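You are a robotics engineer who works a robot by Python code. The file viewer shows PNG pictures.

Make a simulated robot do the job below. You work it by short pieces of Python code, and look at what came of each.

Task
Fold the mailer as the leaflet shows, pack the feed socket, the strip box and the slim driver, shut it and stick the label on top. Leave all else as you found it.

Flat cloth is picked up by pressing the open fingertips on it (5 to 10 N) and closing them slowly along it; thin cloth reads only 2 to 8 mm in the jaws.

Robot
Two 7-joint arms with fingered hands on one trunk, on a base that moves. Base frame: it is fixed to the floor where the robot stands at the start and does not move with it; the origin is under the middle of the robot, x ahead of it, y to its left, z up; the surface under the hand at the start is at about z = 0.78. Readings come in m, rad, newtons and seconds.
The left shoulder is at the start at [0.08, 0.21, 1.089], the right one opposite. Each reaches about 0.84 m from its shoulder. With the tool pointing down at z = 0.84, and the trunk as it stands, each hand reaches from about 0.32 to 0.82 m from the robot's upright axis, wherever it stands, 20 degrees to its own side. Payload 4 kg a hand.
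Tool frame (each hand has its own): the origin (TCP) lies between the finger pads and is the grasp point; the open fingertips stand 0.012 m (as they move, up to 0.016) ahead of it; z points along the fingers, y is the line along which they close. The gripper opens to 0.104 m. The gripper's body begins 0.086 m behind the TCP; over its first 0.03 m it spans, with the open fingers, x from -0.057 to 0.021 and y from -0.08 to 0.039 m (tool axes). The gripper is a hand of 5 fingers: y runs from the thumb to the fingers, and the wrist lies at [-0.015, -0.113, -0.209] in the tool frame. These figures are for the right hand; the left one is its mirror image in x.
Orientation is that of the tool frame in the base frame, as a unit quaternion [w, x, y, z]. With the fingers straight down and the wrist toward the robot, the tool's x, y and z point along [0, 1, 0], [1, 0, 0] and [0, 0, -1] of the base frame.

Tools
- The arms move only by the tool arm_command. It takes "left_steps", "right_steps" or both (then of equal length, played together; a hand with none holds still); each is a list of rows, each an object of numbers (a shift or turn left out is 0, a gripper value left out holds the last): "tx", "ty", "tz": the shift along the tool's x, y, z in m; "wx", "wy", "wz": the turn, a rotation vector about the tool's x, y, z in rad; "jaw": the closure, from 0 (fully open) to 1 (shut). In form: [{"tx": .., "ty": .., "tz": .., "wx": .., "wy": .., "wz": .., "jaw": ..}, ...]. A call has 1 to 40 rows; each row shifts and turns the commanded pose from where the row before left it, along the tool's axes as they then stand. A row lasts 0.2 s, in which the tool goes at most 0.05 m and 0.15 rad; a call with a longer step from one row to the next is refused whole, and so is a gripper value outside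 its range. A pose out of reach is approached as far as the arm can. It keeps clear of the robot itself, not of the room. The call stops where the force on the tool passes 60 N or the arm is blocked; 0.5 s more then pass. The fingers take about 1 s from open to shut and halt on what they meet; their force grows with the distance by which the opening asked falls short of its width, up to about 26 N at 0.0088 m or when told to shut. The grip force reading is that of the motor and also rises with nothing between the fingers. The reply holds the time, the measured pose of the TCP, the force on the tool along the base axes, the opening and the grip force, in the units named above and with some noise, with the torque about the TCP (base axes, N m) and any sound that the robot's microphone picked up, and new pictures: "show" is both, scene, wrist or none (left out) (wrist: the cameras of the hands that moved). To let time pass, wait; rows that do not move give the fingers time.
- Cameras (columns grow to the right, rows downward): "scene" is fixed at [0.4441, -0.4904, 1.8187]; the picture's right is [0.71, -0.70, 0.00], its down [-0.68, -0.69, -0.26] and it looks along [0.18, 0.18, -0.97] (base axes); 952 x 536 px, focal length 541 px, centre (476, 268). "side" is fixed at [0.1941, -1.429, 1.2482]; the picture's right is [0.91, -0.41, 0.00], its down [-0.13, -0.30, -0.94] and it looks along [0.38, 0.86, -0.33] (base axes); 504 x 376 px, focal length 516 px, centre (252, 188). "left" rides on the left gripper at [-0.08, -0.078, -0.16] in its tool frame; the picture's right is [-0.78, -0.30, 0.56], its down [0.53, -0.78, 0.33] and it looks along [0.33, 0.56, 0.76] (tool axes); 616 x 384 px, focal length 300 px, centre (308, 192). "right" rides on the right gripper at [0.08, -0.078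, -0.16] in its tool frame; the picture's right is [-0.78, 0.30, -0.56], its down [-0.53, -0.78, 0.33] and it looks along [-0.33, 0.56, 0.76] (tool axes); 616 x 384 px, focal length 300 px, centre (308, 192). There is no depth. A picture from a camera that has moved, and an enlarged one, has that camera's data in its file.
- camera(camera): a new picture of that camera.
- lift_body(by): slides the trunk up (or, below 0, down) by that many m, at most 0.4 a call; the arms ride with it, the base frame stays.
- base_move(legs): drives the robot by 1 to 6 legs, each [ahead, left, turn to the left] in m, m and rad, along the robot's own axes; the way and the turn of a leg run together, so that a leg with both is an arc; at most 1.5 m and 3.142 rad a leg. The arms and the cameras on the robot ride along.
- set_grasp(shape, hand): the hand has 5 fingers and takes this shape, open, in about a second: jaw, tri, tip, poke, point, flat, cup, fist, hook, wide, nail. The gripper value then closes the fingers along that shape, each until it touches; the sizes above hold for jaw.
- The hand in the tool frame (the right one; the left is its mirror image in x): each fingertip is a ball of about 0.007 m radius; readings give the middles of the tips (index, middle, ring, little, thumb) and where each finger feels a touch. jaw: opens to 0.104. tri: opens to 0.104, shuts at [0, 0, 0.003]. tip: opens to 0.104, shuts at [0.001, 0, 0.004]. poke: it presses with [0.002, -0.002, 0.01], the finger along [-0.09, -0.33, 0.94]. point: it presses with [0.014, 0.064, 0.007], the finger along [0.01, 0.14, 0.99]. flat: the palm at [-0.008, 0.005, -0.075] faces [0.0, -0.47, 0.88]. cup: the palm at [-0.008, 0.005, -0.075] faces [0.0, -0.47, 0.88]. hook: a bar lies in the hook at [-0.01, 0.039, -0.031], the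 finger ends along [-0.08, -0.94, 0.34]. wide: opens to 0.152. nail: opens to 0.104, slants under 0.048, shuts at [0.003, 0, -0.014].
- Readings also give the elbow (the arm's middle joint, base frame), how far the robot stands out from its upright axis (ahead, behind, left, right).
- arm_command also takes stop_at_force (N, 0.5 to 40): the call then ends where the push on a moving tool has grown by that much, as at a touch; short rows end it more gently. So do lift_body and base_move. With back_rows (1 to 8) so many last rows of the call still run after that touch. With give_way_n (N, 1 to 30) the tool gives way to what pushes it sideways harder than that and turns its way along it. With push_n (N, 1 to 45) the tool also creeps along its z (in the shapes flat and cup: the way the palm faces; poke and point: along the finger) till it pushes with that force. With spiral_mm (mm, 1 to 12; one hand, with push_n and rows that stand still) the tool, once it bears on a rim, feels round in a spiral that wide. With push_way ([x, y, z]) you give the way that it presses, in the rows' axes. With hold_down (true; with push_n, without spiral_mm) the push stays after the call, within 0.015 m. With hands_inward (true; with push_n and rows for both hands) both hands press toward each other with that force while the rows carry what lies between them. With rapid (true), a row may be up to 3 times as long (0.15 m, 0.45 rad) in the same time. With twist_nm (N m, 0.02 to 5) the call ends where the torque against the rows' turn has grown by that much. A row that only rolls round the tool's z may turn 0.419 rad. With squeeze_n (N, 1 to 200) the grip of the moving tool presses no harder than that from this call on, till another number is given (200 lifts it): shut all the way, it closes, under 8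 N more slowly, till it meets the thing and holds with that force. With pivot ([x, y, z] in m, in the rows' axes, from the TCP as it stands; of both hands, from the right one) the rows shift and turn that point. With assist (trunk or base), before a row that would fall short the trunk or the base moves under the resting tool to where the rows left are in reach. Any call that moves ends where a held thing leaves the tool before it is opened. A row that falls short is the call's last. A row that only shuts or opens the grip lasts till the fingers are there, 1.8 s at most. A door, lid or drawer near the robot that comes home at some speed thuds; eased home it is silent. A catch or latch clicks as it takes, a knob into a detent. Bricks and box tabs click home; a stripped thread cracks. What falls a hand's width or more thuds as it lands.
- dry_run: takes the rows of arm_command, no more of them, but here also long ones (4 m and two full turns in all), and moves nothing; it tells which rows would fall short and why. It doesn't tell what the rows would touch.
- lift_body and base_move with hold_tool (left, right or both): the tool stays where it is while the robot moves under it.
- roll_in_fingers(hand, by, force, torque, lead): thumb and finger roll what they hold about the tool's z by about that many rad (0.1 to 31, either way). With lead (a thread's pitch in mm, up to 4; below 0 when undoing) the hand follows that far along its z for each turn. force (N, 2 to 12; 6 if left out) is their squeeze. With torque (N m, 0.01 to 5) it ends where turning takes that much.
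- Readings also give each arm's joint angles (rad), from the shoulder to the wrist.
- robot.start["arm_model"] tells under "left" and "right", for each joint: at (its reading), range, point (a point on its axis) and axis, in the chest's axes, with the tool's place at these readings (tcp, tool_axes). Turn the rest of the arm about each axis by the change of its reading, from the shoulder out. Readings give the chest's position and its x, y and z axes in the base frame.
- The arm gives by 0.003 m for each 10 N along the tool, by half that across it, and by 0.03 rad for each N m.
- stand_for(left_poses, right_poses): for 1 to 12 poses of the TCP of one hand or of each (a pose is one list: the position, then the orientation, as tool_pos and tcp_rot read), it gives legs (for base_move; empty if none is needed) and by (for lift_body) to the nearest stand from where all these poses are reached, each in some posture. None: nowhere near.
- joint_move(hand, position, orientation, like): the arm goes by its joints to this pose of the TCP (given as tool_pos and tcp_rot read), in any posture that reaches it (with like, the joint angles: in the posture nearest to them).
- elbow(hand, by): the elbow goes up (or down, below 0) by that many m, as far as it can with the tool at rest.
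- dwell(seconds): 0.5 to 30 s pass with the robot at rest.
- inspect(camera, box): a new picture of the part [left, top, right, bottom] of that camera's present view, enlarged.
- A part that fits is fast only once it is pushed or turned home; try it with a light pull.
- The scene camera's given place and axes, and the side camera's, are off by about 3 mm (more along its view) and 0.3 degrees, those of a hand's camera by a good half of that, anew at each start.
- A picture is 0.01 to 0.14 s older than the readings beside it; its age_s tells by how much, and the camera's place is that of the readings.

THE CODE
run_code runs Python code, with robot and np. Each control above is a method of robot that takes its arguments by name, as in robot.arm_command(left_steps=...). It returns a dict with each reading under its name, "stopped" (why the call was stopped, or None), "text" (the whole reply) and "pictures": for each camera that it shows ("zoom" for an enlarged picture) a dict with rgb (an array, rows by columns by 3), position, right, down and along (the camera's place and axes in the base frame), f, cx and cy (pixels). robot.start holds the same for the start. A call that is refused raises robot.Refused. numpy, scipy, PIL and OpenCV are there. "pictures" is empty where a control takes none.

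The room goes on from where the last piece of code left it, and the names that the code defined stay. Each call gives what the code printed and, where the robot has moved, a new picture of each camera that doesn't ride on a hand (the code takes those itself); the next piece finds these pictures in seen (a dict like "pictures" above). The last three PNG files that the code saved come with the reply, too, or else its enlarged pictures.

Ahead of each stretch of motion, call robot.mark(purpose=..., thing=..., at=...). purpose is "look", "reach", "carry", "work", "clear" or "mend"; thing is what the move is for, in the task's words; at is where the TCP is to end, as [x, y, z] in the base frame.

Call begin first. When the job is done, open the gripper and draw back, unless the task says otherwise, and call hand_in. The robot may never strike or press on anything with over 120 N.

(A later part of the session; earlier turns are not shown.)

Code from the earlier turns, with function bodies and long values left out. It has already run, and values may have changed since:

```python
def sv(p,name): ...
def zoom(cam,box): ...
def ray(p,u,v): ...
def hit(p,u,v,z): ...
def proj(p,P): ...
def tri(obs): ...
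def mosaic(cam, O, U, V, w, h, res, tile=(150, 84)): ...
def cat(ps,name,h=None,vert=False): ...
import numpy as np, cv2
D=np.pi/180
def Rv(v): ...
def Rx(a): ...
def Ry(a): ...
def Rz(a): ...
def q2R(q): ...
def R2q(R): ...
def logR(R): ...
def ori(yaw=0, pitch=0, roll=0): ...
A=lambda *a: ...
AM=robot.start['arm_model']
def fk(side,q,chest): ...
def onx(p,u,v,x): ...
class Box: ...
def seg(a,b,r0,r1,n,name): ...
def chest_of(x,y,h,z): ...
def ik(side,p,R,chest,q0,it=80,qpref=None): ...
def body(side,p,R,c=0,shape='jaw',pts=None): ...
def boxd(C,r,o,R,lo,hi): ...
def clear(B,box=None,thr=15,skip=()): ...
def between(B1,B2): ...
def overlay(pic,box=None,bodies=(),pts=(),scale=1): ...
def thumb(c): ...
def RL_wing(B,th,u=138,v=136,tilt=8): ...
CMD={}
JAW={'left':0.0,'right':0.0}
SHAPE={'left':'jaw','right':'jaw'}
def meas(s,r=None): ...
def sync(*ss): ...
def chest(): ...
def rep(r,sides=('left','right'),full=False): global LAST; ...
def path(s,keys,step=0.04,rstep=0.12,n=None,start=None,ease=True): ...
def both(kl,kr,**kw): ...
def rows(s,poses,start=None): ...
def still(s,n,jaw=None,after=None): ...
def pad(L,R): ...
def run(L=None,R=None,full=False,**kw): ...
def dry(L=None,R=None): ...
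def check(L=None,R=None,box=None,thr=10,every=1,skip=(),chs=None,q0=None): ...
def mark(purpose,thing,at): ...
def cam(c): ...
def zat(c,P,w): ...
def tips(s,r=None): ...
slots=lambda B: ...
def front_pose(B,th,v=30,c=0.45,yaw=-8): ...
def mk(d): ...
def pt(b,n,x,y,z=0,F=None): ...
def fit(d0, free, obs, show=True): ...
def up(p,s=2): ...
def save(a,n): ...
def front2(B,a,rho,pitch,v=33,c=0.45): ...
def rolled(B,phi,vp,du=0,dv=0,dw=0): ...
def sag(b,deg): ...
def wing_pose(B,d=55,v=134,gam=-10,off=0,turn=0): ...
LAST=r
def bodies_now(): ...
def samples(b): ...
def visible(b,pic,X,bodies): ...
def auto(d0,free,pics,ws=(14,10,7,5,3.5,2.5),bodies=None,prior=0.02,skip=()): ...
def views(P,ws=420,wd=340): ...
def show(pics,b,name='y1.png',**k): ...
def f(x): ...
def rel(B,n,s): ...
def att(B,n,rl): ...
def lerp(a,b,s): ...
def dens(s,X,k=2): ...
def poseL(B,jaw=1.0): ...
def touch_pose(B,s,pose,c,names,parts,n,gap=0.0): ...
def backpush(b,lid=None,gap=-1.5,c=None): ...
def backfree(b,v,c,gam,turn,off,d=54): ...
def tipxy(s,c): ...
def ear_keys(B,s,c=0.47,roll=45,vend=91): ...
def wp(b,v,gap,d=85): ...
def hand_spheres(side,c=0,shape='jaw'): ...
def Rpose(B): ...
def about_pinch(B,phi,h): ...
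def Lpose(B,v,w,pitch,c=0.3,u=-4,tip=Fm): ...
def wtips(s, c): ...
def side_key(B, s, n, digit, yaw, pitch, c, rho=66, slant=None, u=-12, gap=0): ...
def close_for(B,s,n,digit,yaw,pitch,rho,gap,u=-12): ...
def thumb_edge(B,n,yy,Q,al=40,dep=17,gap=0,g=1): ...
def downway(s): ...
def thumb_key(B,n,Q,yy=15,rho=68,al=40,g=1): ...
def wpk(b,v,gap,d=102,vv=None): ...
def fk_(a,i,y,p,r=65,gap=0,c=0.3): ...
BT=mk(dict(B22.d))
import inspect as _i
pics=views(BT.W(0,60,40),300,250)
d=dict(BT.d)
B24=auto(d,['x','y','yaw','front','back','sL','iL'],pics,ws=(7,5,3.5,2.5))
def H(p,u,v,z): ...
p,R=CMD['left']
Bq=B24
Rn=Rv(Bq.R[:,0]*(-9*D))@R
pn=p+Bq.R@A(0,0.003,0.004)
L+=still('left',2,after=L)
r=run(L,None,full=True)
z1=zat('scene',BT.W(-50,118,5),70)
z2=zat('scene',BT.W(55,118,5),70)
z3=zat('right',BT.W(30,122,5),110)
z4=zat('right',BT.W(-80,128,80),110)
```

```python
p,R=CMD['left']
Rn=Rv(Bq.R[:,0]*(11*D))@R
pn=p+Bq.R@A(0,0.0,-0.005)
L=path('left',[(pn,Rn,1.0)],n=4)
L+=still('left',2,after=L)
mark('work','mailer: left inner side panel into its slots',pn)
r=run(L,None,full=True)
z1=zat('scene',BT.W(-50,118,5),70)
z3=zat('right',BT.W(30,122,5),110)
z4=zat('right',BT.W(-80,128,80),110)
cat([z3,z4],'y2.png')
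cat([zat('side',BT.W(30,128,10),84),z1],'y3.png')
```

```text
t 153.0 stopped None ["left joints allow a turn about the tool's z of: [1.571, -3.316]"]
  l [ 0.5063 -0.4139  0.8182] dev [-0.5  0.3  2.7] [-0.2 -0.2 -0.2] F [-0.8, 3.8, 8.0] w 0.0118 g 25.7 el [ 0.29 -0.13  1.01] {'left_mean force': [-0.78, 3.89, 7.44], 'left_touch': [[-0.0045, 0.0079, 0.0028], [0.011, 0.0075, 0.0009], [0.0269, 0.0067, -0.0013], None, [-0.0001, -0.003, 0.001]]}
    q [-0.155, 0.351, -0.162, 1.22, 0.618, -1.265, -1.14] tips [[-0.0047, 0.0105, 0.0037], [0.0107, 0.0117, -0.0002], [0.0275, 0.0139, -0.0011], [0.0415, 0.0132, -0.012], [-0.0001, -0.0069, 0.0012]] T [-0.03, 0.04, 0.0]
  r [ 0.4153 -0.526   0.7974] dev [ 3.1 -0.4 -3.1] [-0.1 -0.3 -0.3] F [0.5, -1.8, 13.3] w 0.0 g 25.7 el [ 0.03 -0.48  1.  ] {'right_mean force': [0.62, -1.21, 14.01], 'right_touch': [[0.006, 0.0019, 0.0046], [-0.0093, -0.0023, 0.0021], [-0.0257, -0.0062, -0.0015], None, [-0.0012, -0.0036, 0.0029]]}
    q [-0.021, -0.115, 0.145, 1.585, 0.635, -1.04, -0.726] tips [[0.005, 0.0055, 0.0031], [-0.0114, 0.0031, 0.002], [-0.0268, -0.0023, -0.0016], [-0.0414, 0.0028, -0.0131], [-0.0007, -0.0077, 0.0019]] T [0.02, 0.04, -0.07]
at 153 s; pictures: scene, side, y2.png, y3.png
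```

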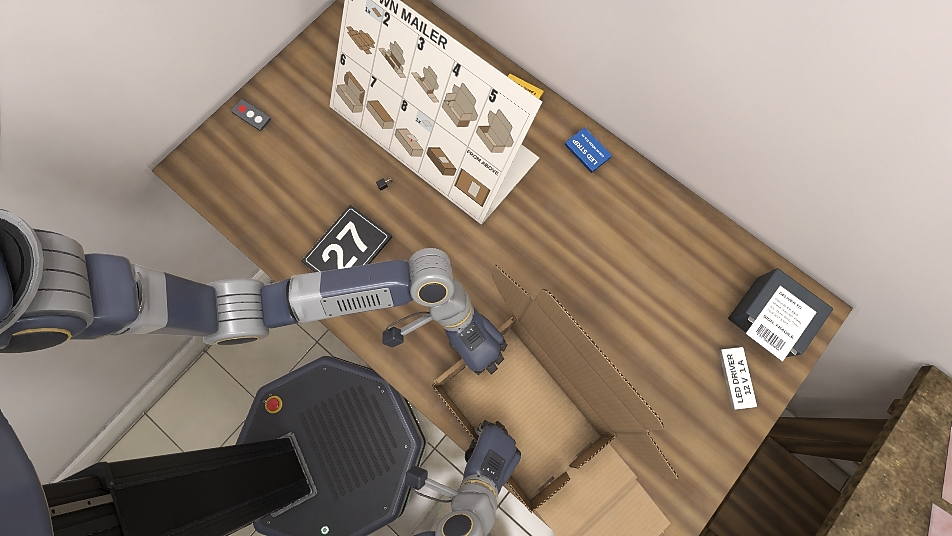

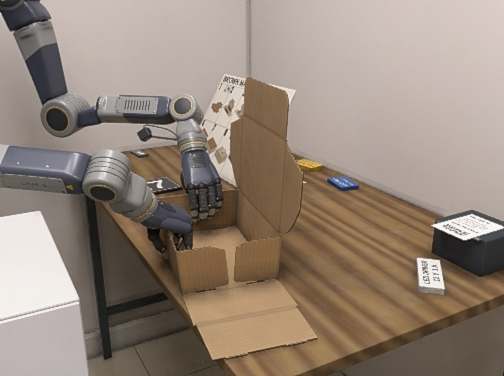

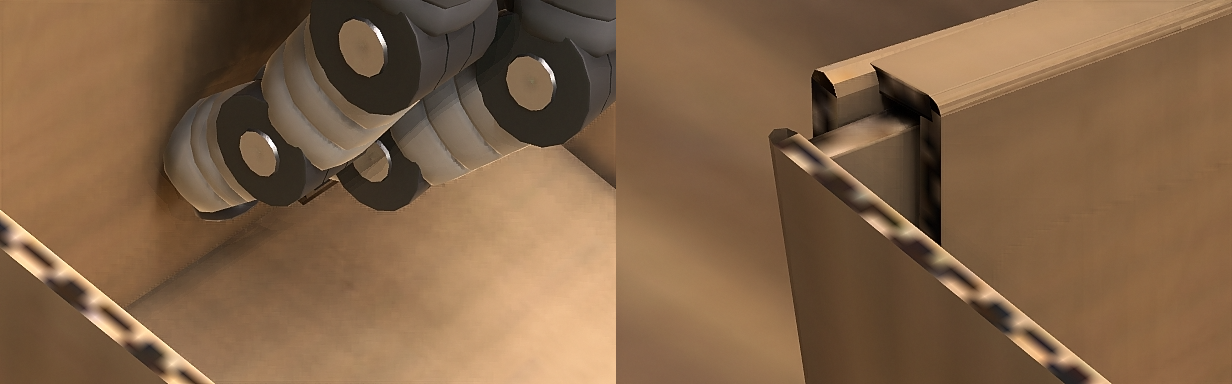

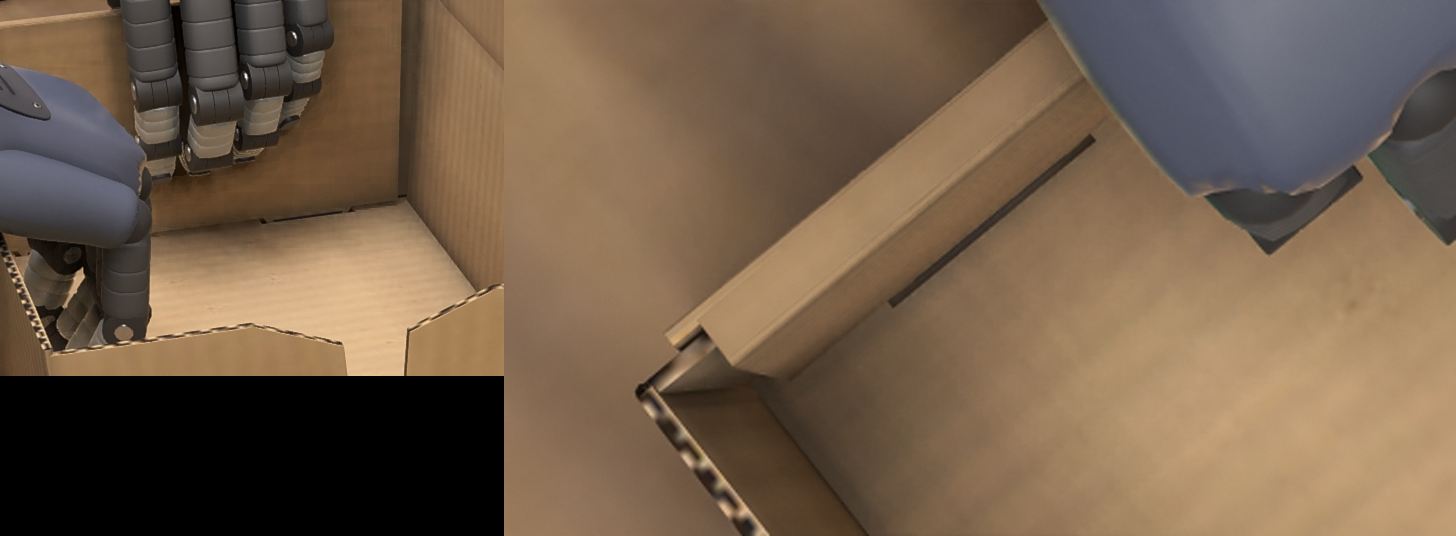

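```python
a=np.asarray(z3['rgb'])[140:250,240:400]
zs=zat('side',BT.W(45,128,3),84); b=np.asarray(zs['rgb'])[140:240,170:350]
zs2=zat('side',BT.W(45,128,3),30)
def gam(a,g=0.6): return (255*(np.asarray(a)/255.)**g).astype(np.uint8)
cat([gam(up(a,6)),gam(zs2['rgb'])],'y1.png')
z5=zat('right',BT.W(28,125,1),40)
cat([gam(z5['rgb'])],'y2.png')
pics=views(BT.W(0,60,40),300,250)
d=dict(B24.d); d.update(sL=90,iL=180)
B25=auto(d,['x','y','yaw','front','back','sL','iL'],pics,ws=(5,3.5,2.5))
```

```text
{'x': 0.501, 'y': -0.5463, 'yaw': -5.4, 'front': 86.7, 'back': 86.6, 'eBL': 91.3, 'eFL': 94.0, 'eBR': 90.1, 'eFR': 87.7, 'sL': 89.4, 'z': 0, 'rol': 0, 'pitch': 0, 'iL': 179.8, 'wL': 0} inl 0.83 n 381
at 153 s; pictures: y1.png, y2.png
```

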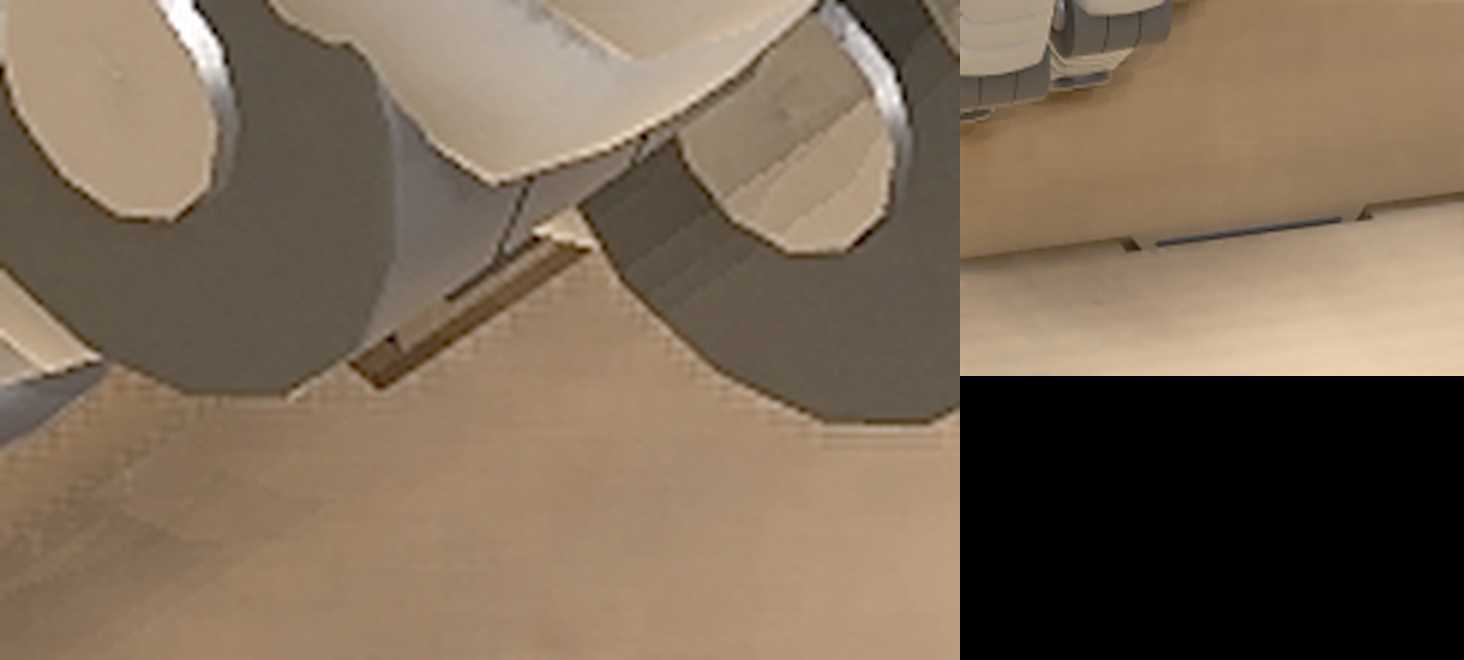

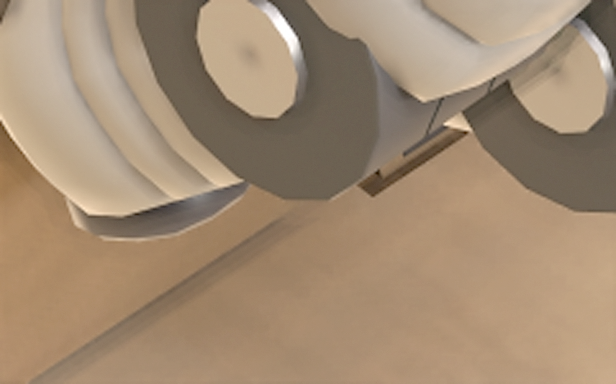

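```python
p,R=CMD['left']
pn=p+A(0,0,0.003)
L=[(pn,R,0.80),(pn,R,0.80),(pn,R,0.80)]
mark('clear','mailer: left side wall',pn)
r=run(L,None,full=True)
z1=zat('scene',BT.W(-50,118,5),70)
z3=zat('right',BT.W(30,122,5),110)
z4=zat('right',BT.W(-80,128,80),110)
cat([gam(z3['rgb']),z4],'y2.png')
cat([gam(zat('side',BT.W(45,128,3),60)['rgb']),z1],'y3.png')
```

```text
t 154.1 stopped None ["left joints allow a turn about the tool's z of: [1.571, -3.491]", 'heard: click, click']
  l [ 0.5059 -0.4146  0.8171] dev [-0.9 -0.4 -1.4] [ 0.  -0.3 -0.2] F [0.1, -0.4, -0.9] w 0.029 g 0.1 el [ 0.29 -0.13  1.01] {'left_mean force': [0.21, 0.29, 1.08]}
    q [-0.155, 0.347, -0.164, 1.225, 0.613, -1.265, -1.136] tips [[-0.0044, 0.0214, 0.0035], [0.0108, 0.0217, 0.0041], [0.0266, 0.0228, 0.0003], [0.0422, 0.0244, -0.0119], [0.0014, -0.0226, 0.0031]] T [0.01, -0.01, 0.0]
  r [ 0.4154 -0.526   0.7974] dev [ 3.2 -0.4 -3.1] [ 0.1 -0.1 -0.3] F [0.2, -0.7, 14.5] w 0.0 g 25.8 el [ 0.03 -0.48  1.  ] {'right_mean force': [-0.69, -0.29, 14.26], 'right_touch': [[0.0057, 0.0017, 0.0042], [-0.0093, -0.0015, 0.002], [-0.0262, -0.0069, -0.001], None, [-0.0013, -0.0032, 0.0015]]}
    q [-0.021, -0.115, 0.143, 1.587, 0.635, -1.042, -0.724] tips [[0.0051, 0.0054, 0.0033], [-0.0114, 0.0031, 0.002], [-0.0268, -0.0023, -0.0016], [-0.0414, 0.0028, -0.0131], [-0.0007, -0.0077, 0.0019]] T [0.01, 0.01, -0.09]
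at 154 s; pictures: scene, side, y2.png, y3.png
```

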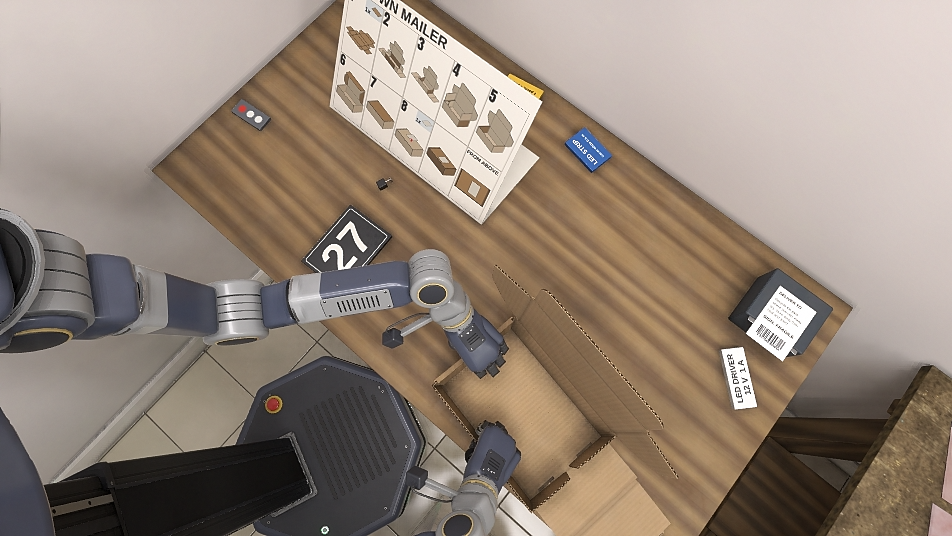

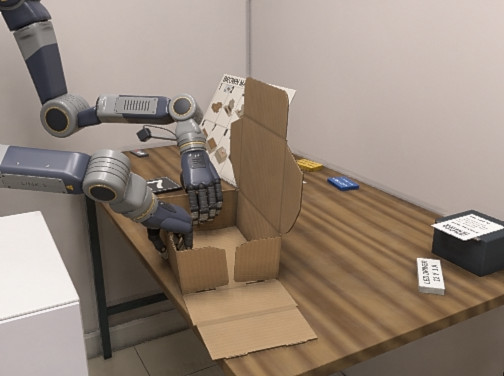

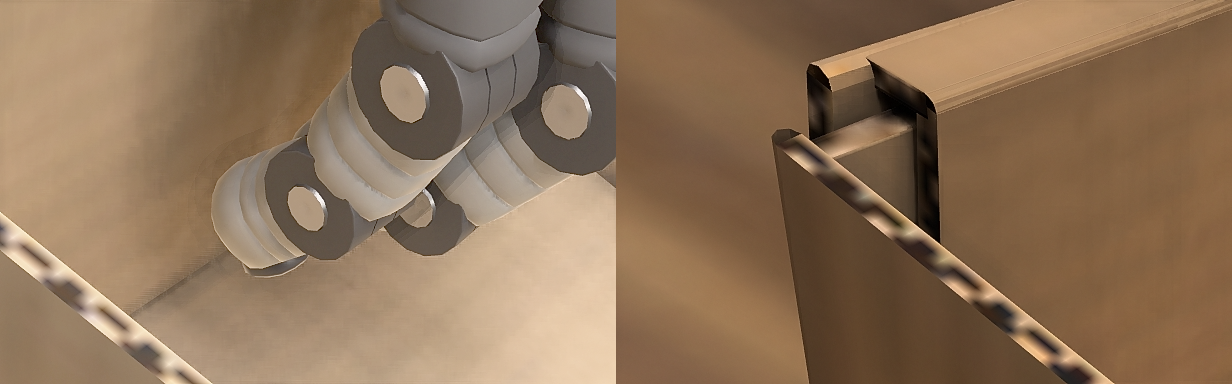

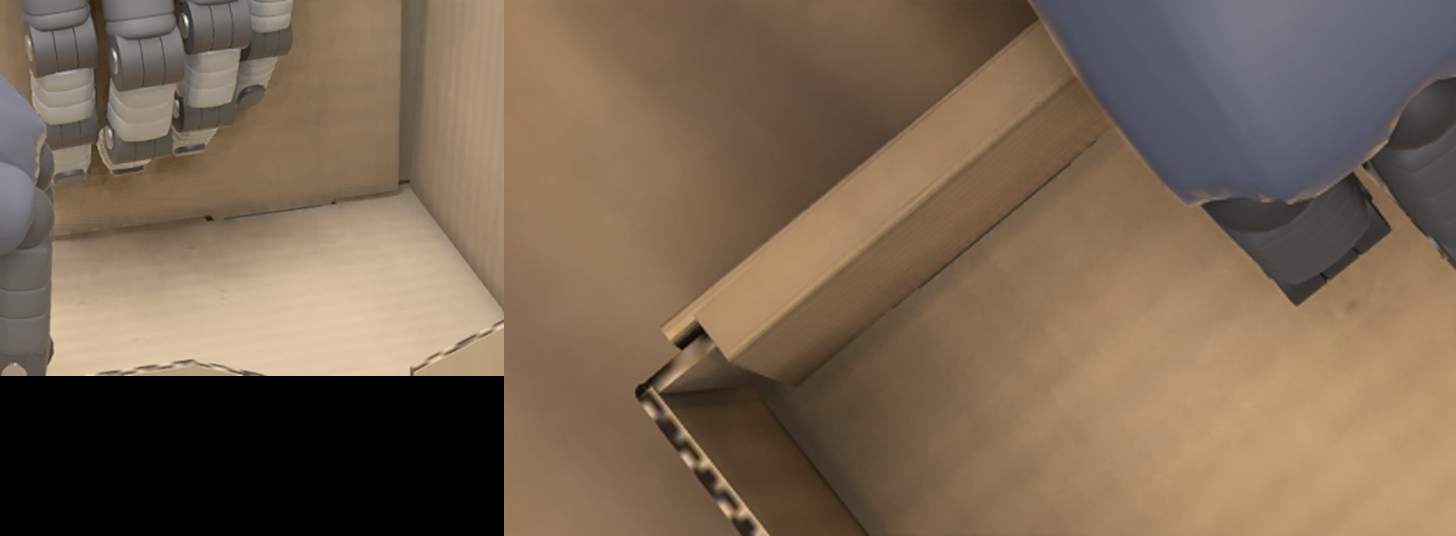

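```python
print(AM['right']['range'])
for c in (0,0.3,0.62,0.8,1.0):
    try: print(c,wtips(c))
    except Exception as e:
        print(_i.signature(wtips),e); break
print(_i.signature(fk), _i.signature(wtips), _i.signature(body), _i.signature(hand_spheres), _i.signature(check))
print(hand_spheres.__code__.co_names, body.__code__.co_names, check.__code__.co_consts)
print(SHAPE,JAW)
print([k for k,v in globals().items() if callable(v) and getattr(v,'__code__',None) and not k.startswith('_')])
```

```text
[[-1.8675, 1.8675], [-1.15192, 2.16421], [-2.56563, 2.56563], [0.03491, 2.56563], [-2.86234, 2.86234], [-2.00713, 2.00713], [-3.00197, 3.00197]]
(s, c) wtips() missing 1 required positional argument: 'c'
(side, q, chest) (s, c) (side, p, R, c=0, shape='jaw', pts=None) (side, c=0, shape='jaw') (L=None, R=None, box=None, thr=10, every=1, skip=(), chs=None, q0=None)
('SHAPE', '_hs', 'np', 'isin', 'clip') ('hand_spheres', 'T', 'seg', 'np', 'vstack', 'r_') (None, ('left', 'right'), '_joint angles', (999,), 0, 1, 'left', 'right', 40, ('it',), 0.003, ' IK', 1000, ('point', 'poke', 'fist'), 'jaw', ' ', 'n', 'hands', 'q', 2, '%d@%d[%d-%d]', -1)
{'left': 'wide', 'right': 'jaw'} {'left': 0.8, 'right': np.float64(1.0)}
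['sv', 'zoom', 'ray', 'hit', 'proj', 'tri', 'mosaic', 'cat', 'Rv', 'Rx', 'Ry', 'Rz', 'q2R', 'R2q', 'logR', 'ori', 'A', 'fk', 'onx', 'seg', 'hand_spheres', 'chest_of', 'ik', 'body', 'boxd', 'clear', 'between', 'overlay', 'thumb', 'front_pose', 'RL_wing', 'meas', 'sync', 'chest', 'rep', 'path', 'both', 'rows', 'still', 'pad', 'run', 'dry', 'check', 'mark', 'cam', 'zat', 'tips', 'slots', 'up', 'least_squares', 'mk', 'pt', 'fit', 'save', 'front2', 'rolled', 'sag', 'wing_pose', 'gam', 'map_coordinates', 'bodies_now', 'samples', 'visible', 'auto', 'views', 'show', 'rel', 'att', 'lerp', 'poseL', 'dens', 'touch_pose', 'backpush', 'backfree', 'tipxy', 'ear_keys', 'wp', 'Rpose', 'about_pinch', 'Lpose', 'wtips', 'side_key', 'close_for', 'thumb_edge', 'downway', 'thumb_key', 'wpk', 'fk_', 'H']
at 154 s; pictures: none, as the robot has not moved
```

```python
SHAPE['right']='wide'
for c in (0,0.3,0.62,0.8,1.0): print(c,wtips('right',c))
C,rr,nn=hand_spheres('right',0,'jaw'); print([(n,c.round(3).tolist(),round(r_,3)) for c,r_,n in zip(C,rr,nn) if n=='thumb'][::3])
def rkey(B,s,i,rho,u,th,c,off=0,yaw=-90):
    b=B.w(sR=s,iR=i); F=b.frames(); Rf,o=F['iR']
    P=o+Rf@A(rho,0,-(2.5+7+off))/1000+B.R[:,0]*u/1000
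    R=B.R@ori(yaw,th); return (P-R@TT(c),R,c)
def TT(c):
    C,rr,nn=hand_spheres('right',c,'jaw'); return C[0]
def FT(c):
    C,rr,nn=hand_spheres('right',c,'jaw'); return C[11]
print(TT(0),FT(0),TT(1),FT(1))
dT=dict(B25.d); dT.update(x=0.495,y=-0.39,yaw=-15,sL=90,iL=180); BN=mk(dT)
def edge_over(P): return (0.379-0.0892*(P[1]+0.525)-P[0])*1000
print('overhang',edge_over(BN.W(-81,-313)),edge_over(BN.W(-87,-133)))
q=np.array(LAST['right_joint angles'])
for chs in (chest(),(chest()[0],chest()[1]+A(0,0,0.08))):
  q=np.array(LAST['right_joint angles'])
  for (s,i,rho,u,th,c,off) in[(0,0,65,-58,-22,0,18),(30,15,62,-58,-22,0,0),(60,25,62,-45,-15,0,0),(90,30,62,-35,-10,0,0),(90,90,64,-35,0,0,0),(90,135,64,-35,3,0.55,0),(90,178,56,-35,-4,0.9,0)]:
    p,R,j=rkey(BN,s,i,rho,u,th,c,off); q,e,pts=ik('right',p,R,chs,q,it=150)
    Bd=body('right',p,R,j,'jaw',pts)
    print(s,i,p.round(3),'e',round(e,4),q.round(2),'el',pts[3].round(2),clear(Bd,BN.w(sR=s,iR=i),15))
SHAPE['right']='jaw'
```

```text
0 (array([ 0.006  ,  0.08225, -0.0135 ]), array([-0.011  ,  0.08325, -0.0135 ]), array([ 0.     , -0.08325, -0.0145 ]))
0.3 (array([0.006     , 0.05945   , 0.00242826]), array([-0.011     ,  0.06045   ,  0.00242826]), array([ 0.        , -0.06045   ,  0.00142826]))
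0.62 (array([0.006  , 0.03513, 0.0035 ]), array([-0.011  ,  0.03613,  0.0035 ]), array([ 0.     , -0.03613,  0.0025 ]))
0.8 (array([0.006  , 0.02145, 0.0035 ]), array([-0.011  ,  0.02245,  0.0035 ]), array([ 0.     , -0.02245,  0.0025 ]))
1.0 (array([0.006  , 0.00625, 0.0035 ]), array([-0.011  ,  0.00725,  0.0035 ]), array([ 0.     , -0.00725,  0.0025 ]))
[('thumb', [0.0, -0.084, -0.014], np.float64(0.008)), ('thumb', [0.0, -0.071, -0.031], np.float64(0.01)), ('thumb', [0.0, -0.058, -0.049], np.float64(0.013)), ('thumb', [0.0, -0.039, -0.074], np.float64(0.015))]
[ 0.         -0.084      -0.01421424] [ 0.006       0.083      -0.01342006] [ 0.    -0.008  0.003] [0.006 0.007 0.004]
overhang 56.30659638148905 -0.13270179906643698
0 0 [ 0.344 -0.729  0.71 ] e 0.0001 [ 0.25  0.17  0.13  1.15 -0.28 -1.23  1.22] el [ 0.11 -0.51  1.  ] {'fore-cab': -15, 'thumb-iR': 0}
30 15 [ 0.351 -0.702  0.824] e 0.0 [ 0.19  0.14  0.1   1.56 -0.26 -1.62  1.21] el [ 0.1  -0.51  1.  ] {'thumb-iR': -1}
60 25 [ 0.381 -0.641  0.892] e 0.0001 [ 0.01  0.2  -0.04  1.72 -0.4  -1.89  1.42] el [ 0.12 -0.51  1.  ] {'thumb-iR': -1}
90 30 [ 0.412 -0.563  0.908] e 0.0001 [-0.52  0.29  0.23  1.65 -0.58 -2.01  1.6 ] el [ 0.15 -0.48  1.01] {'thumb-iR': -1}
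90 90 [ 0.423 -0.524  0.872] e 0.0001 [-0.68  0.33  0.18  1.42 -0.69 -1.98  1.84] el [ 0.15 -0.47  1.01] {'thumb-iR': -1}
90 135 [ 0.431 -0.494  0.84 ] e 0.0001 [-0.76  0.38  0.17  1.23 -0.69 -1.94  1.99] el [ 0.16 -0.45  1.01] {'fing-eFR': 14, 'fing-sR': 11, 'fing-pR': 11, 'thumb-iR': -1}
90 178 [ 0.427 -0.507  0.818] e 0.0001 [-0.73  0.31  0.24  1.29 -0.6  -1.83  1.94] el [ 0.14 -0.46  1.01] {'fing-front': 14, 'thumb-eFR': 9, 'fing-eFR': 3, 'thumb-sR': 10, 'fing-sR': 2, 'thumb-pR': 4, 'fing-pR': 13, 'thumb-iR': -1, 'fing-iR': 14}
0 0 [ 0.344 -0.729  0.71 ] e 0.0 [ 0.27  0.27  0.14  0.76 -0.34 -0.94  1.3 ] el [ 0.13 -0.53  1.08] {'thumb-iR': 0}
30 15 [ 0.351 -0.702  0.824] e 0.0002 [ 0.18  0.12  0.11  1.32 -0.27 -1.36  1.28] el [ 0.1  -0.5   1.08] {'thumb-iR': -1}
60 25 [ 0.381 -0.641  0.892] e 0.0 [-0.01  0.12 -0.02  1.53 -0.38 -1.64  1.53] el [ 0.1  -0.5   1.08] {'thumb-iR': -1}
90 30 [ 0.412 -0.563  0.908] e 0.0001 [-0.21  0.21 -0.16  1.47 -0.43 -1.81  1.81] el [ 0.12 -0.5   1.08] {'thumb-iR': -1}
90 90 [ 0.423 -0.524  0.872] e 0.0001 [-0.37  0.3  -0.24  1.19 -0.49 -1.82  2.07] el [ 0.15 -0.5   1.09] {'thumb-iR': -1}
90 135 [ 0.431 -0.494  0.84 ] e 0.0001 [-0.48  0.39 -0.26  0.95 -0.45 -1.77  2.24] el [ 0.18 -0.48  1.09] {'fing-eFR': 14, 'fing-sR': 11, 'fing-pR': 11, 'thumb-iR': -1}
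90 178 [ 0.427 -0.507  0.818] e 0.0001 [-0.41  0.32 -0.22  1.01 -0.41 -1.64  2.17] el [ 0.16 -0.49  1.09] {'fing-front': 14, 'thumb-eFR': 9, 'fing-eFR': 3, 'thumb-sR': 10, 'fing-sR': 2, 'thumb-pR': 4, 'fing-pR': 13, 'thumb-iR': -1, 'fing-iR': 14}
at 154 s; pictures: none, as the robot has not moved
```

```python
pl,Rl=CMD['left']; pr,Rr_=CMD['right']
plg=meas('left')[0]+A(0,0,0.016)+B25.R[:,1]*(129.5-B25.L(meas('left')[0])[1])/1000
Rlg=B25.R@ori(-90,0)
print(B25.L(plg))
CMD['left']=(pl,Rl)
L=path('left',[(plg,Rlg,0.8)],n=1)+[(plg,Rlg,1.0)]*3
R=[(pr+A(0,0,0.010),Rr_,1.0),(pr+A(0,0,0.016),Rr_,0.72),(pr+A(0,0,0.024),Rr_,0.72),(pr+A(0,0,0.034),Rr_,0.72)]
mark('reach','mailer: locked left wall',plg)
r=run(L,R,squeeze_n=15)
if not r['stopped']:
    mark('clear','mailer: front wall',meas('right')[0]+A(0,0,0.09))
    r=robot.lift_body(by=0.09,hold_tool='left'); rep(r); sync()
    r=robot.set_grasp(shape='wide',hand='right'); rep(r); SHAPE['right']='wide'; JAW['right']=0.0
    print(r['chest position'])
```

```text
[ -7.51581124 129.5         50.6       ]
t 156.1 stopped None ["left joints allow a turn about the tool's z of: [1.745, -3.665]", "right joints allow a turn about the tool's z of: [2.269, -2.967]"]
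  l [ 0.504  -0.4169  0.8322] dev [-1.7 -0.2 -0.9] [ 0.1  0.1 -0.3] F [-0.1, -0.6, 0.2] w 0.0033 g 15.2 el [ 0.29 -0.13  1.01] {'left_touch': [[-0.0059, 0.0035, 0.0039], [0.0111, 0.0025, 0.0041], [0.0273, 0.0009, 0.0008], [0.0422, 0.0, -0.0119], [-0.0003, -0.0063, 0.0033]]}
  r [ 0.4129 -0.5256  0.8255] dev [ 0.7  0.  -9. ] [-0.   0.3 -0. ] F [0.6, 0.1, -0.1] w 0.0295 g 0.1 el [ 0.03 -0.48  1.  ] {}
t 158.2 stopped None 
  l [ 0.5048 -0.4173  0.8319] dev [-0.9 -0.6 -1.2] [ 0.   0.1 -0.3] F [0.2, 0.3, 0.1] w 0.0031 g 14.9 el [ 0.28 -0.13  1.1 ] {'left_touch': [[-0.0042, 0.0038, 0.0041], [0.0111, 0.0029, 0.0045], [0.0267, 0.0007, 0.0007], [0.0418, -0.0003, -0.013], [-0.0002, -0.0072, 0.0029]]}
  r [ 0.4135 -0.5256  0.915 ] dev [ 1.3  0.  80.5] [-0.   0.3 -0. ] F [-0.1, 0.6, -0.5] w 0.0295 g 0.2 el [ 0.03 -0.48  1.09] {}
t 159.1 stopped None 
  l [ 0.5049 -0.4173  0.832 ] dev [0.1 0.  0.1] [ 0.1 -0.  -0. ] F [-0.6, 1.1, 0.4] w 0.0031 g 15.4 el [ 0.28 -0.13  1.1 ] {'left_touch': [[-0.0053, 0.0042, 0.0039], [0.0105, 0.0025, 0.0039], [0.0276, 0.0009, 0.0004], [0.0414, -0.0018, -0.0115], [-0.0001, -0.0072, 0.0034]]}
  r [ 0.4136 -0.5256  0.9153] dev [0.1 0.  0.3] [0. 0. 0.] F [0.9, 0.3, 0.1] w 0.1479 g 0.1 el [ 0.03 -0.48  1.09] {}
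[0.0716, -0.2759, 1.3881]
at 159 s; pictures: scene, side
```

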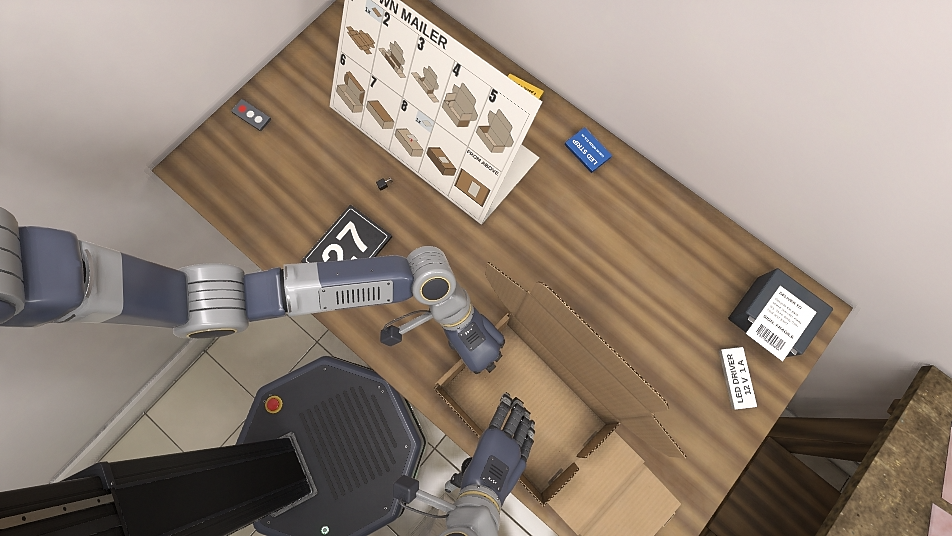

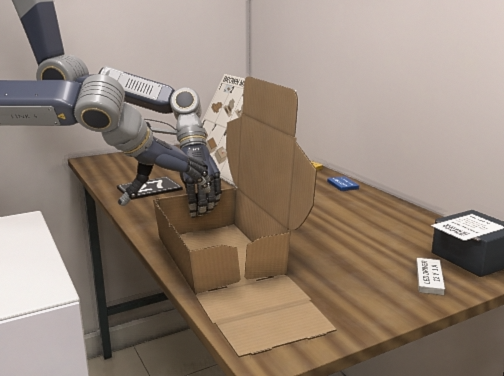

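```python
pics=views(BT.W(0,-40,40),420,300)
d=dict(B25.d); d.update(sL=90,iL=179,yaw=2.5); 
b=mk(d); dp=plg-b.W(-7.5,129.5,50.6); d['x']+=dp[0]; d['y']+=dp[1]
B26=auto(d,['x','y','yaw'],pics,ws=(20,14,10,7,5,3.5,2.5))
B26=auto(B26.d,['x','y','yaw','front','back','eBR','eFR','sR'],pics,ws=(5,3.5,2.5))
show(pics,B26)
print(B26.L(meas('left')[0]))
```

```text
{'x': 0.5118, 'y': -0.5445, 'yaw': -0.5, 'front': 86.7, 'back': 86.6, 'eBL': 91.3, 'eFL': 94.0, 'eBR': 90.1, 'eFR': 87.7, 'sL': 90, 'z': 0, 'rol': 0, 'pitch': 0, 'iL': 179, 'wL': 0} inl 0.89 n 566
{'x': 0.5118, 'y': -0.5448, 'yaw': -0.5, 'front': 86.1, 'back': 86.3, 'eBL': 91.3, 'eFL': 94.0, 'eBR': 91.1, 'eFR': 87.6, 'sL': 90, 'z': 0, 'rol': 0, 'pitch': 0, 'iL': 179, 'wL': 0, 'sR': -0.1} inl 0.87 n 575
[ -8.01237055 127.4349321   49.5       ]
at 159 s; pictures: y1.png
```

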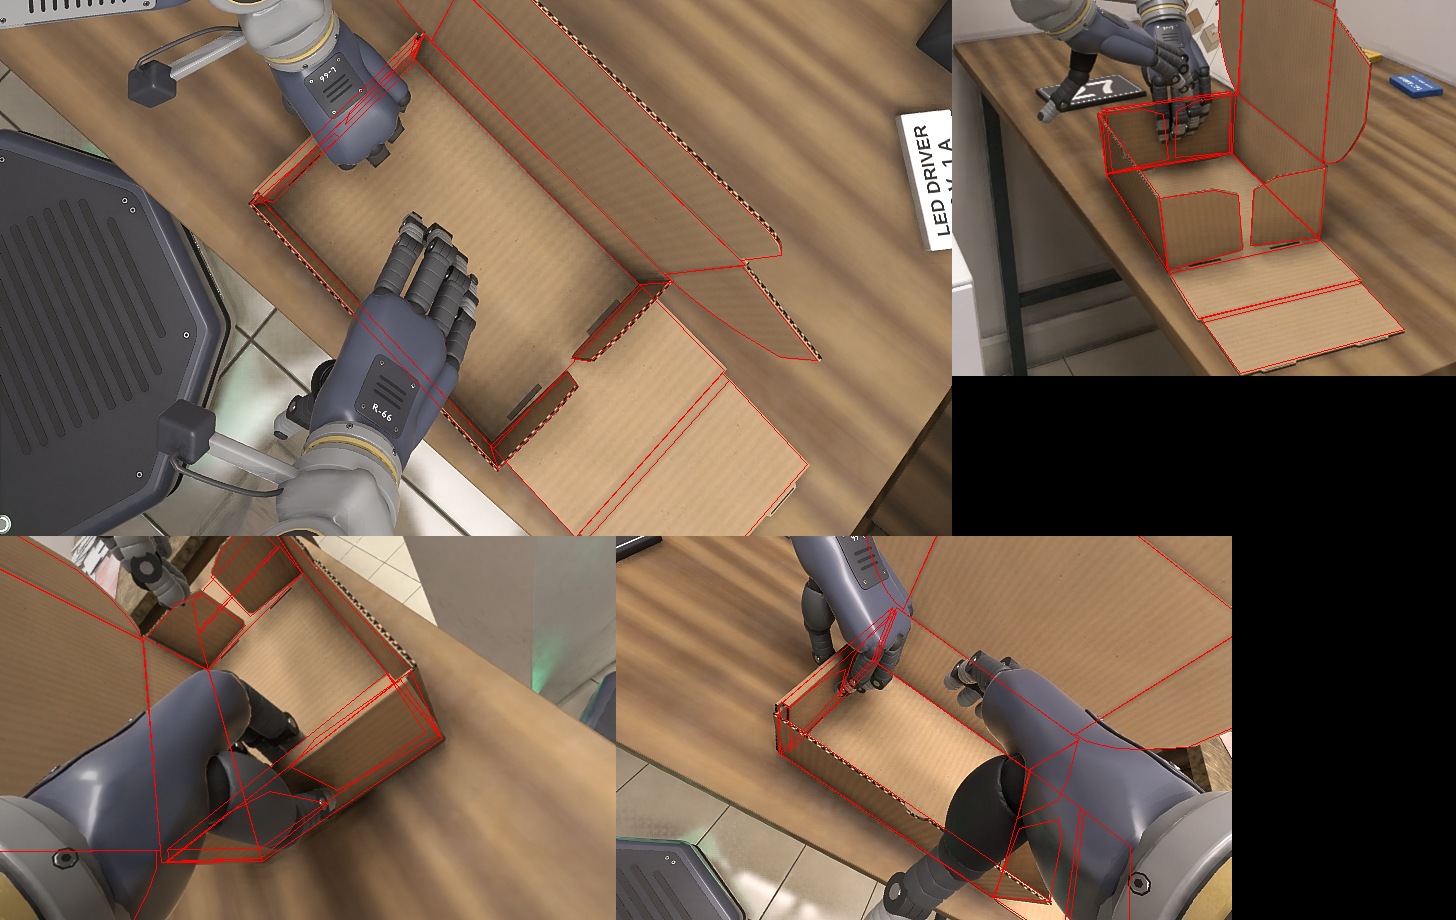

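```python
dT=dict(B26.d); dT.update(x=0.495,y=-0.39,yaw=-15,sR=0); BN=mk(dT)
pl1=BN.W(-8,127.4,50.2); Rl1=ori(-90-21.5,0)
pl0,Rl0=CMD['left']
hov=rkey(BN,0,0,125,-58,-22,0,-50)
kl=[(pl0*0.55+pl1*0.45+A(-0.012,0,0),ori(-90-12,0),1.0),(pl1,Rl1,1.0)]
kr=[(A(0.385,-0.66,0.925),ori(-55,-8),0),(hov[0]+A(0.005,0.02,0.09),ori(-95,-20),0),hov]
L,R=both(kl,kr,step=0.04,rstep=0.13)
def bx(i):
    p,Q,_=L[i]; yaw=np.degrees(np.arctan2(Q[1,0],Q[0,0]))+5; b=mk(dict(B26.d,yaw=yaw)); dp=p-b.W(-8,127.4,50)
    return mk(dict(b.d,x=b.d['x']+dp[0],y=b.d['y']+dp[1]))
print(bx(len(L)-1).d, hov[0])
check(L,R,bx,thr=20); dry(L,R)
```

```text
{'x': np.float64(0.49173314269941437), 'y': np.float64(-0.3892962543497917), 'yaw': np.float64(-16.499999999999996), 'front': 86.1, 'back': 86.3, 'eBL': 91.3, 'eFL': 94.0, 'eBR': 91.1, 'eFR': 87.6, 'sL': 90, 'z': 0, 'rol': 0, 'pitch': 0, 'iL': 179, 'wL': 0, 'sR': -0.1} [ 0.32857479 -0.78701255  0.77835383]
n 20 hands (66, 'fing', 'fing', 0) q {'l': [0.17, 0.33, -0.06, 0.99, 0.66, -1.48, -1.87], 'r': [0.3, 0.28, 0.31, 0.96, -0.33, -1.09, 1.04]}
{'l thumb-eBL': '7@0[0-19]', 'l fing-eBL': '3@0[0-19]', 'l thumb-eFL': '1@0[0-19]', 'l fing-eFL': '-3@0[0-19]', 'l thumb-sL': '-8@0[0-19]', 'l fing-sL': '5@0[0-19]', 'l thumb-pL': '1@0[0-19]', 'l fing-pL': '9@0[0-19]', 'l thumb-iL': '2@0[0-19]', 'l fing-iL': '-5@0[0-19]'}
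DRY every row is in reach
left fingertips at the last pose, as now bent (base frame): [[0.512, -0.27, 0.828], [0.527, -0.276, 0.829], [0.544, -0.28, 0.832], [0.558, -0.285, 0.845], [0.524, -0.253, 0.83]]
right fingertips at the last pose, as now bent (base frame): [[0.314, -0.866, 0.76], [0.298, -0.861, 0.757], [0.282, -0.856, 0.761], [0.264, -0.852, 0.78], [0.346, -0.718, 0.821]]
at 159 s; pictures: scene, side
```

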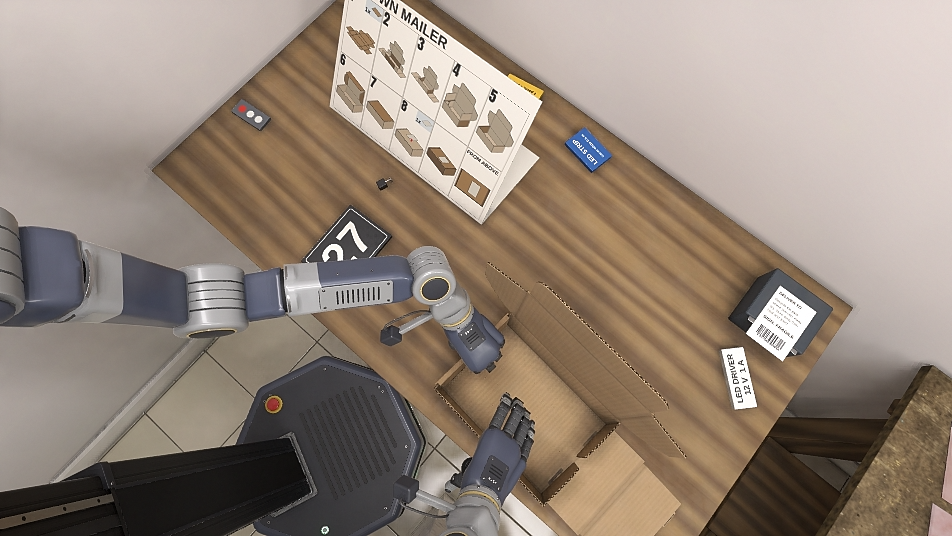

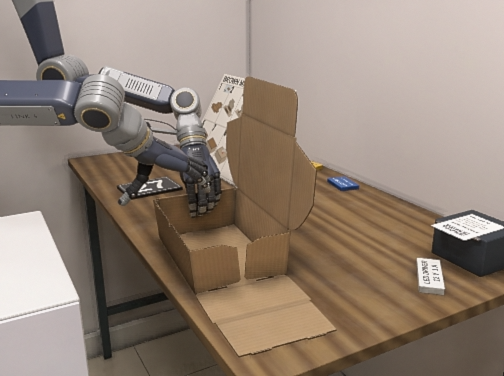

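```python
mark('carry','mailer: slide left so the right panel overhangs the table',pl1)
r=run(L,R)
pics=views(BN.W(0,-80,40),420,300)
B27=auto(bx(len(L)-1).d,['x','y','yaw'],pics,ws=(20,14,10,7,5,3.5,2.5))
B27=auto(B27.d,['x','y','yaw','front','back','eBR','eFR','sR'],pics,ws=(5,3.5,2.5))
show(pics,B27); print('overhang',edge_over(B27.W(-81,-313)),edge_over(B27.W(-87,-133)))
```

```text
t 163.6 stopped None ["left joints allow a turn about the tool's z of: [1.745, -4.363]", "right joints allow a turn about the tool's z of: [0.873, -1.92]"]
  l [ 0.5211 -0.2639  0.8326] dev [ 0.9  1.  -0.1] [-0.1 -0.3  0.4] F [-0.2, -0.5, 0.1] w 0.0039 g 15.1 el [ 0.28 -0.11  1.1 ] {'left_touch': [[-0.0057, 0.0049, 0.0047], [0.0099, 0.0021, 0.0042], [0.0268, -0.0006, -0.0002], None, [0.0006, -0.006, 0.0027]]}
  r [ 0.3282 -0.7865  0.7761] dev [-0.4  0.5 -2.3] [ 0.3 -0.3  0.2] F [-0.2, 0.0, 0.2] w 0.1518 g 0.1 el [ 0.13 -0.53  1.1 ] {}
{'x': 0.5013, 'y': -0.3929, 'yaw': -12.3, 'front': 86.1, 'back': 86.3, 'eBL': 91.3, 'eFL': 94.0, 'eBR': 91.1, 'eFR': 87.6, 'sL': 90, 'z': 0, 'rol': 0, 'pitch': 0, 'iL': 179, 'wL': 0, 'sR': -0.1} inl 0.90 n 420
{'x': 0.5006, 'y': -0.393, 'yaw': -12.2, 'front': 86.1, 'back': 85.9, 'eBL': 91.3, 'eFL': 94.0, 'eBR': 91.5, 'eFR': 88.4, 'sL': 90, 'z': 0, 'rol': 0, 'pitch': 0, 'iL': 179, 'wL': 0, 'sR': 0.0} inl 0.90 n 425
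overhang 37.703145610471 -10.277313015502887
at 164 s; pictures: scene, side, y1.png
```

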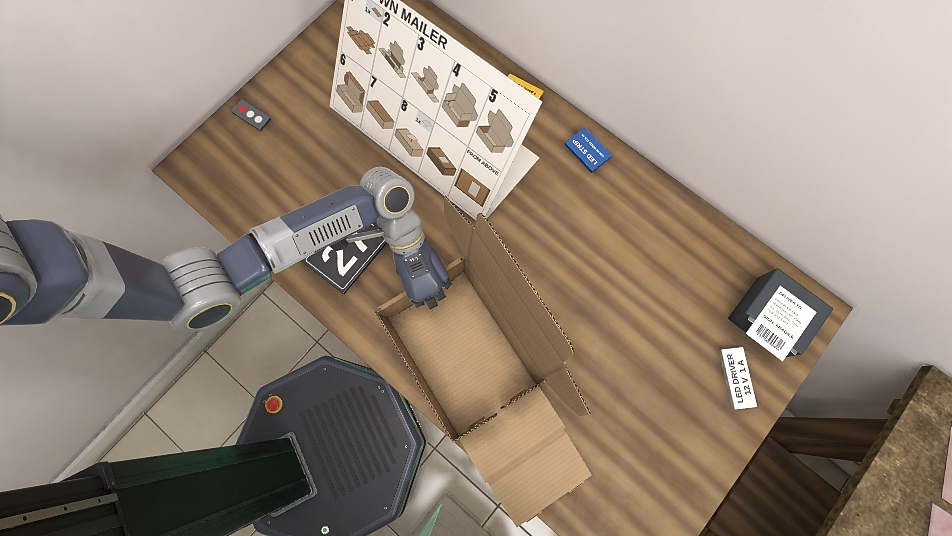

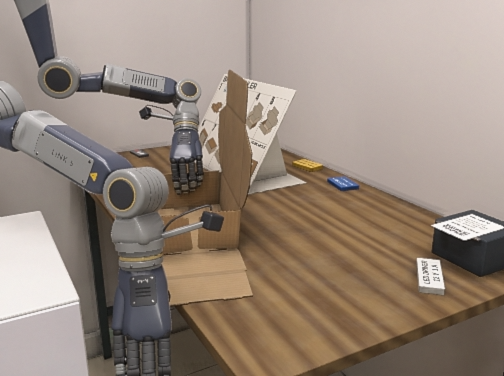

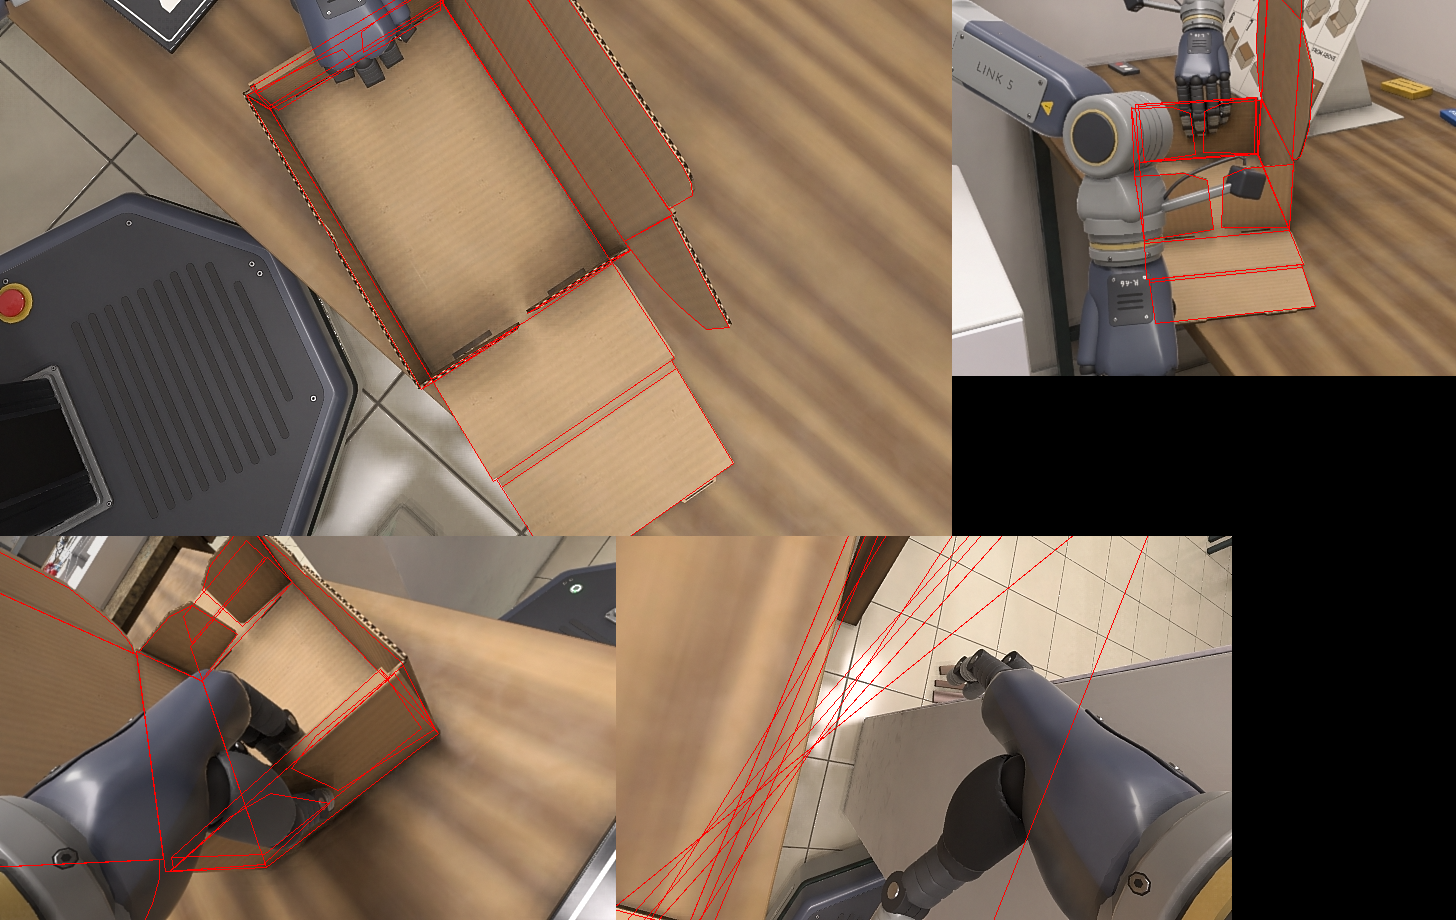

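```python
B=B27
pl0,Rl0=CMD['left']
pa=B.W(-10,35,13); Ra=B.R@ori(-85,0)
kl=[(pl0+A(0,0,0.002),Rl0,0.8),(pl0+A(0,0,0.03),Rl0,0.8),(B.W(-8,112,116),None,0.85),(B.W(-10,55,108),Ra,1.0),(B.W(-10,37,60),Ra,1.0),(pa,Ra,1.0)]
kr=[rkey(B,0,0,112,-66,-22,0,-18),rkey(B,0,0,95,-66,-22,0,6),rkey(B,0,0,66,-66,-22,0,22)]
L=[(pl0,Rl0,0.8)]+path('left',kl[1:],start=(pl0,Rl0,0.8),step=0.035)
R=path('right',kr,n=len(L))
check(L,R,B,thr=12); dry(L,R)
```

```text
n 9 hands (293, 'fing', 'thumb', 8) q {'l': [-0.05, 0.28, -0.12, 0.92, 0.74, -1.08, -1.54], 'r': [0.23, 0.36, 0.27, 0.61, -0.42, -0.85, 1.25]}
{'l fing-eFL': '9@0[0-1]', 'l thumb-sL': '7@2[0-2]', 'l thumb-pL': '7@2[0-2]', 'l fing-iL': '7@0[0-1]', 'r thumb-iR': '3@8[4-8]', 'l thumb-table': '4@8[8-8]', 'l fing-table': '4@8[8-8]', 'l thumb-base': '2@8[8-8]', 'l fing-base': '2@8[8-8]'}
DRY every row is in reach
left fingertips at the last pose, as now bent (base frame): [[0.492, -0.364, 0.791], [0.508, -0.365, 0.791], [0.525, -0.364, 0.795], [0.539, -0.365, 0.807], [0.499, -0.345, 0.792]]
right fingertips at the last pose, as now bent (base frame): [[0.348, -0.82, 0.688], [0.331, -0.816, 0.687], [0.314, -0.814, 0.69], [0.296, -0.813, 0.712], [0.374, -0.669, 0.751]]
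at 164 s; pictures: scene, side
```

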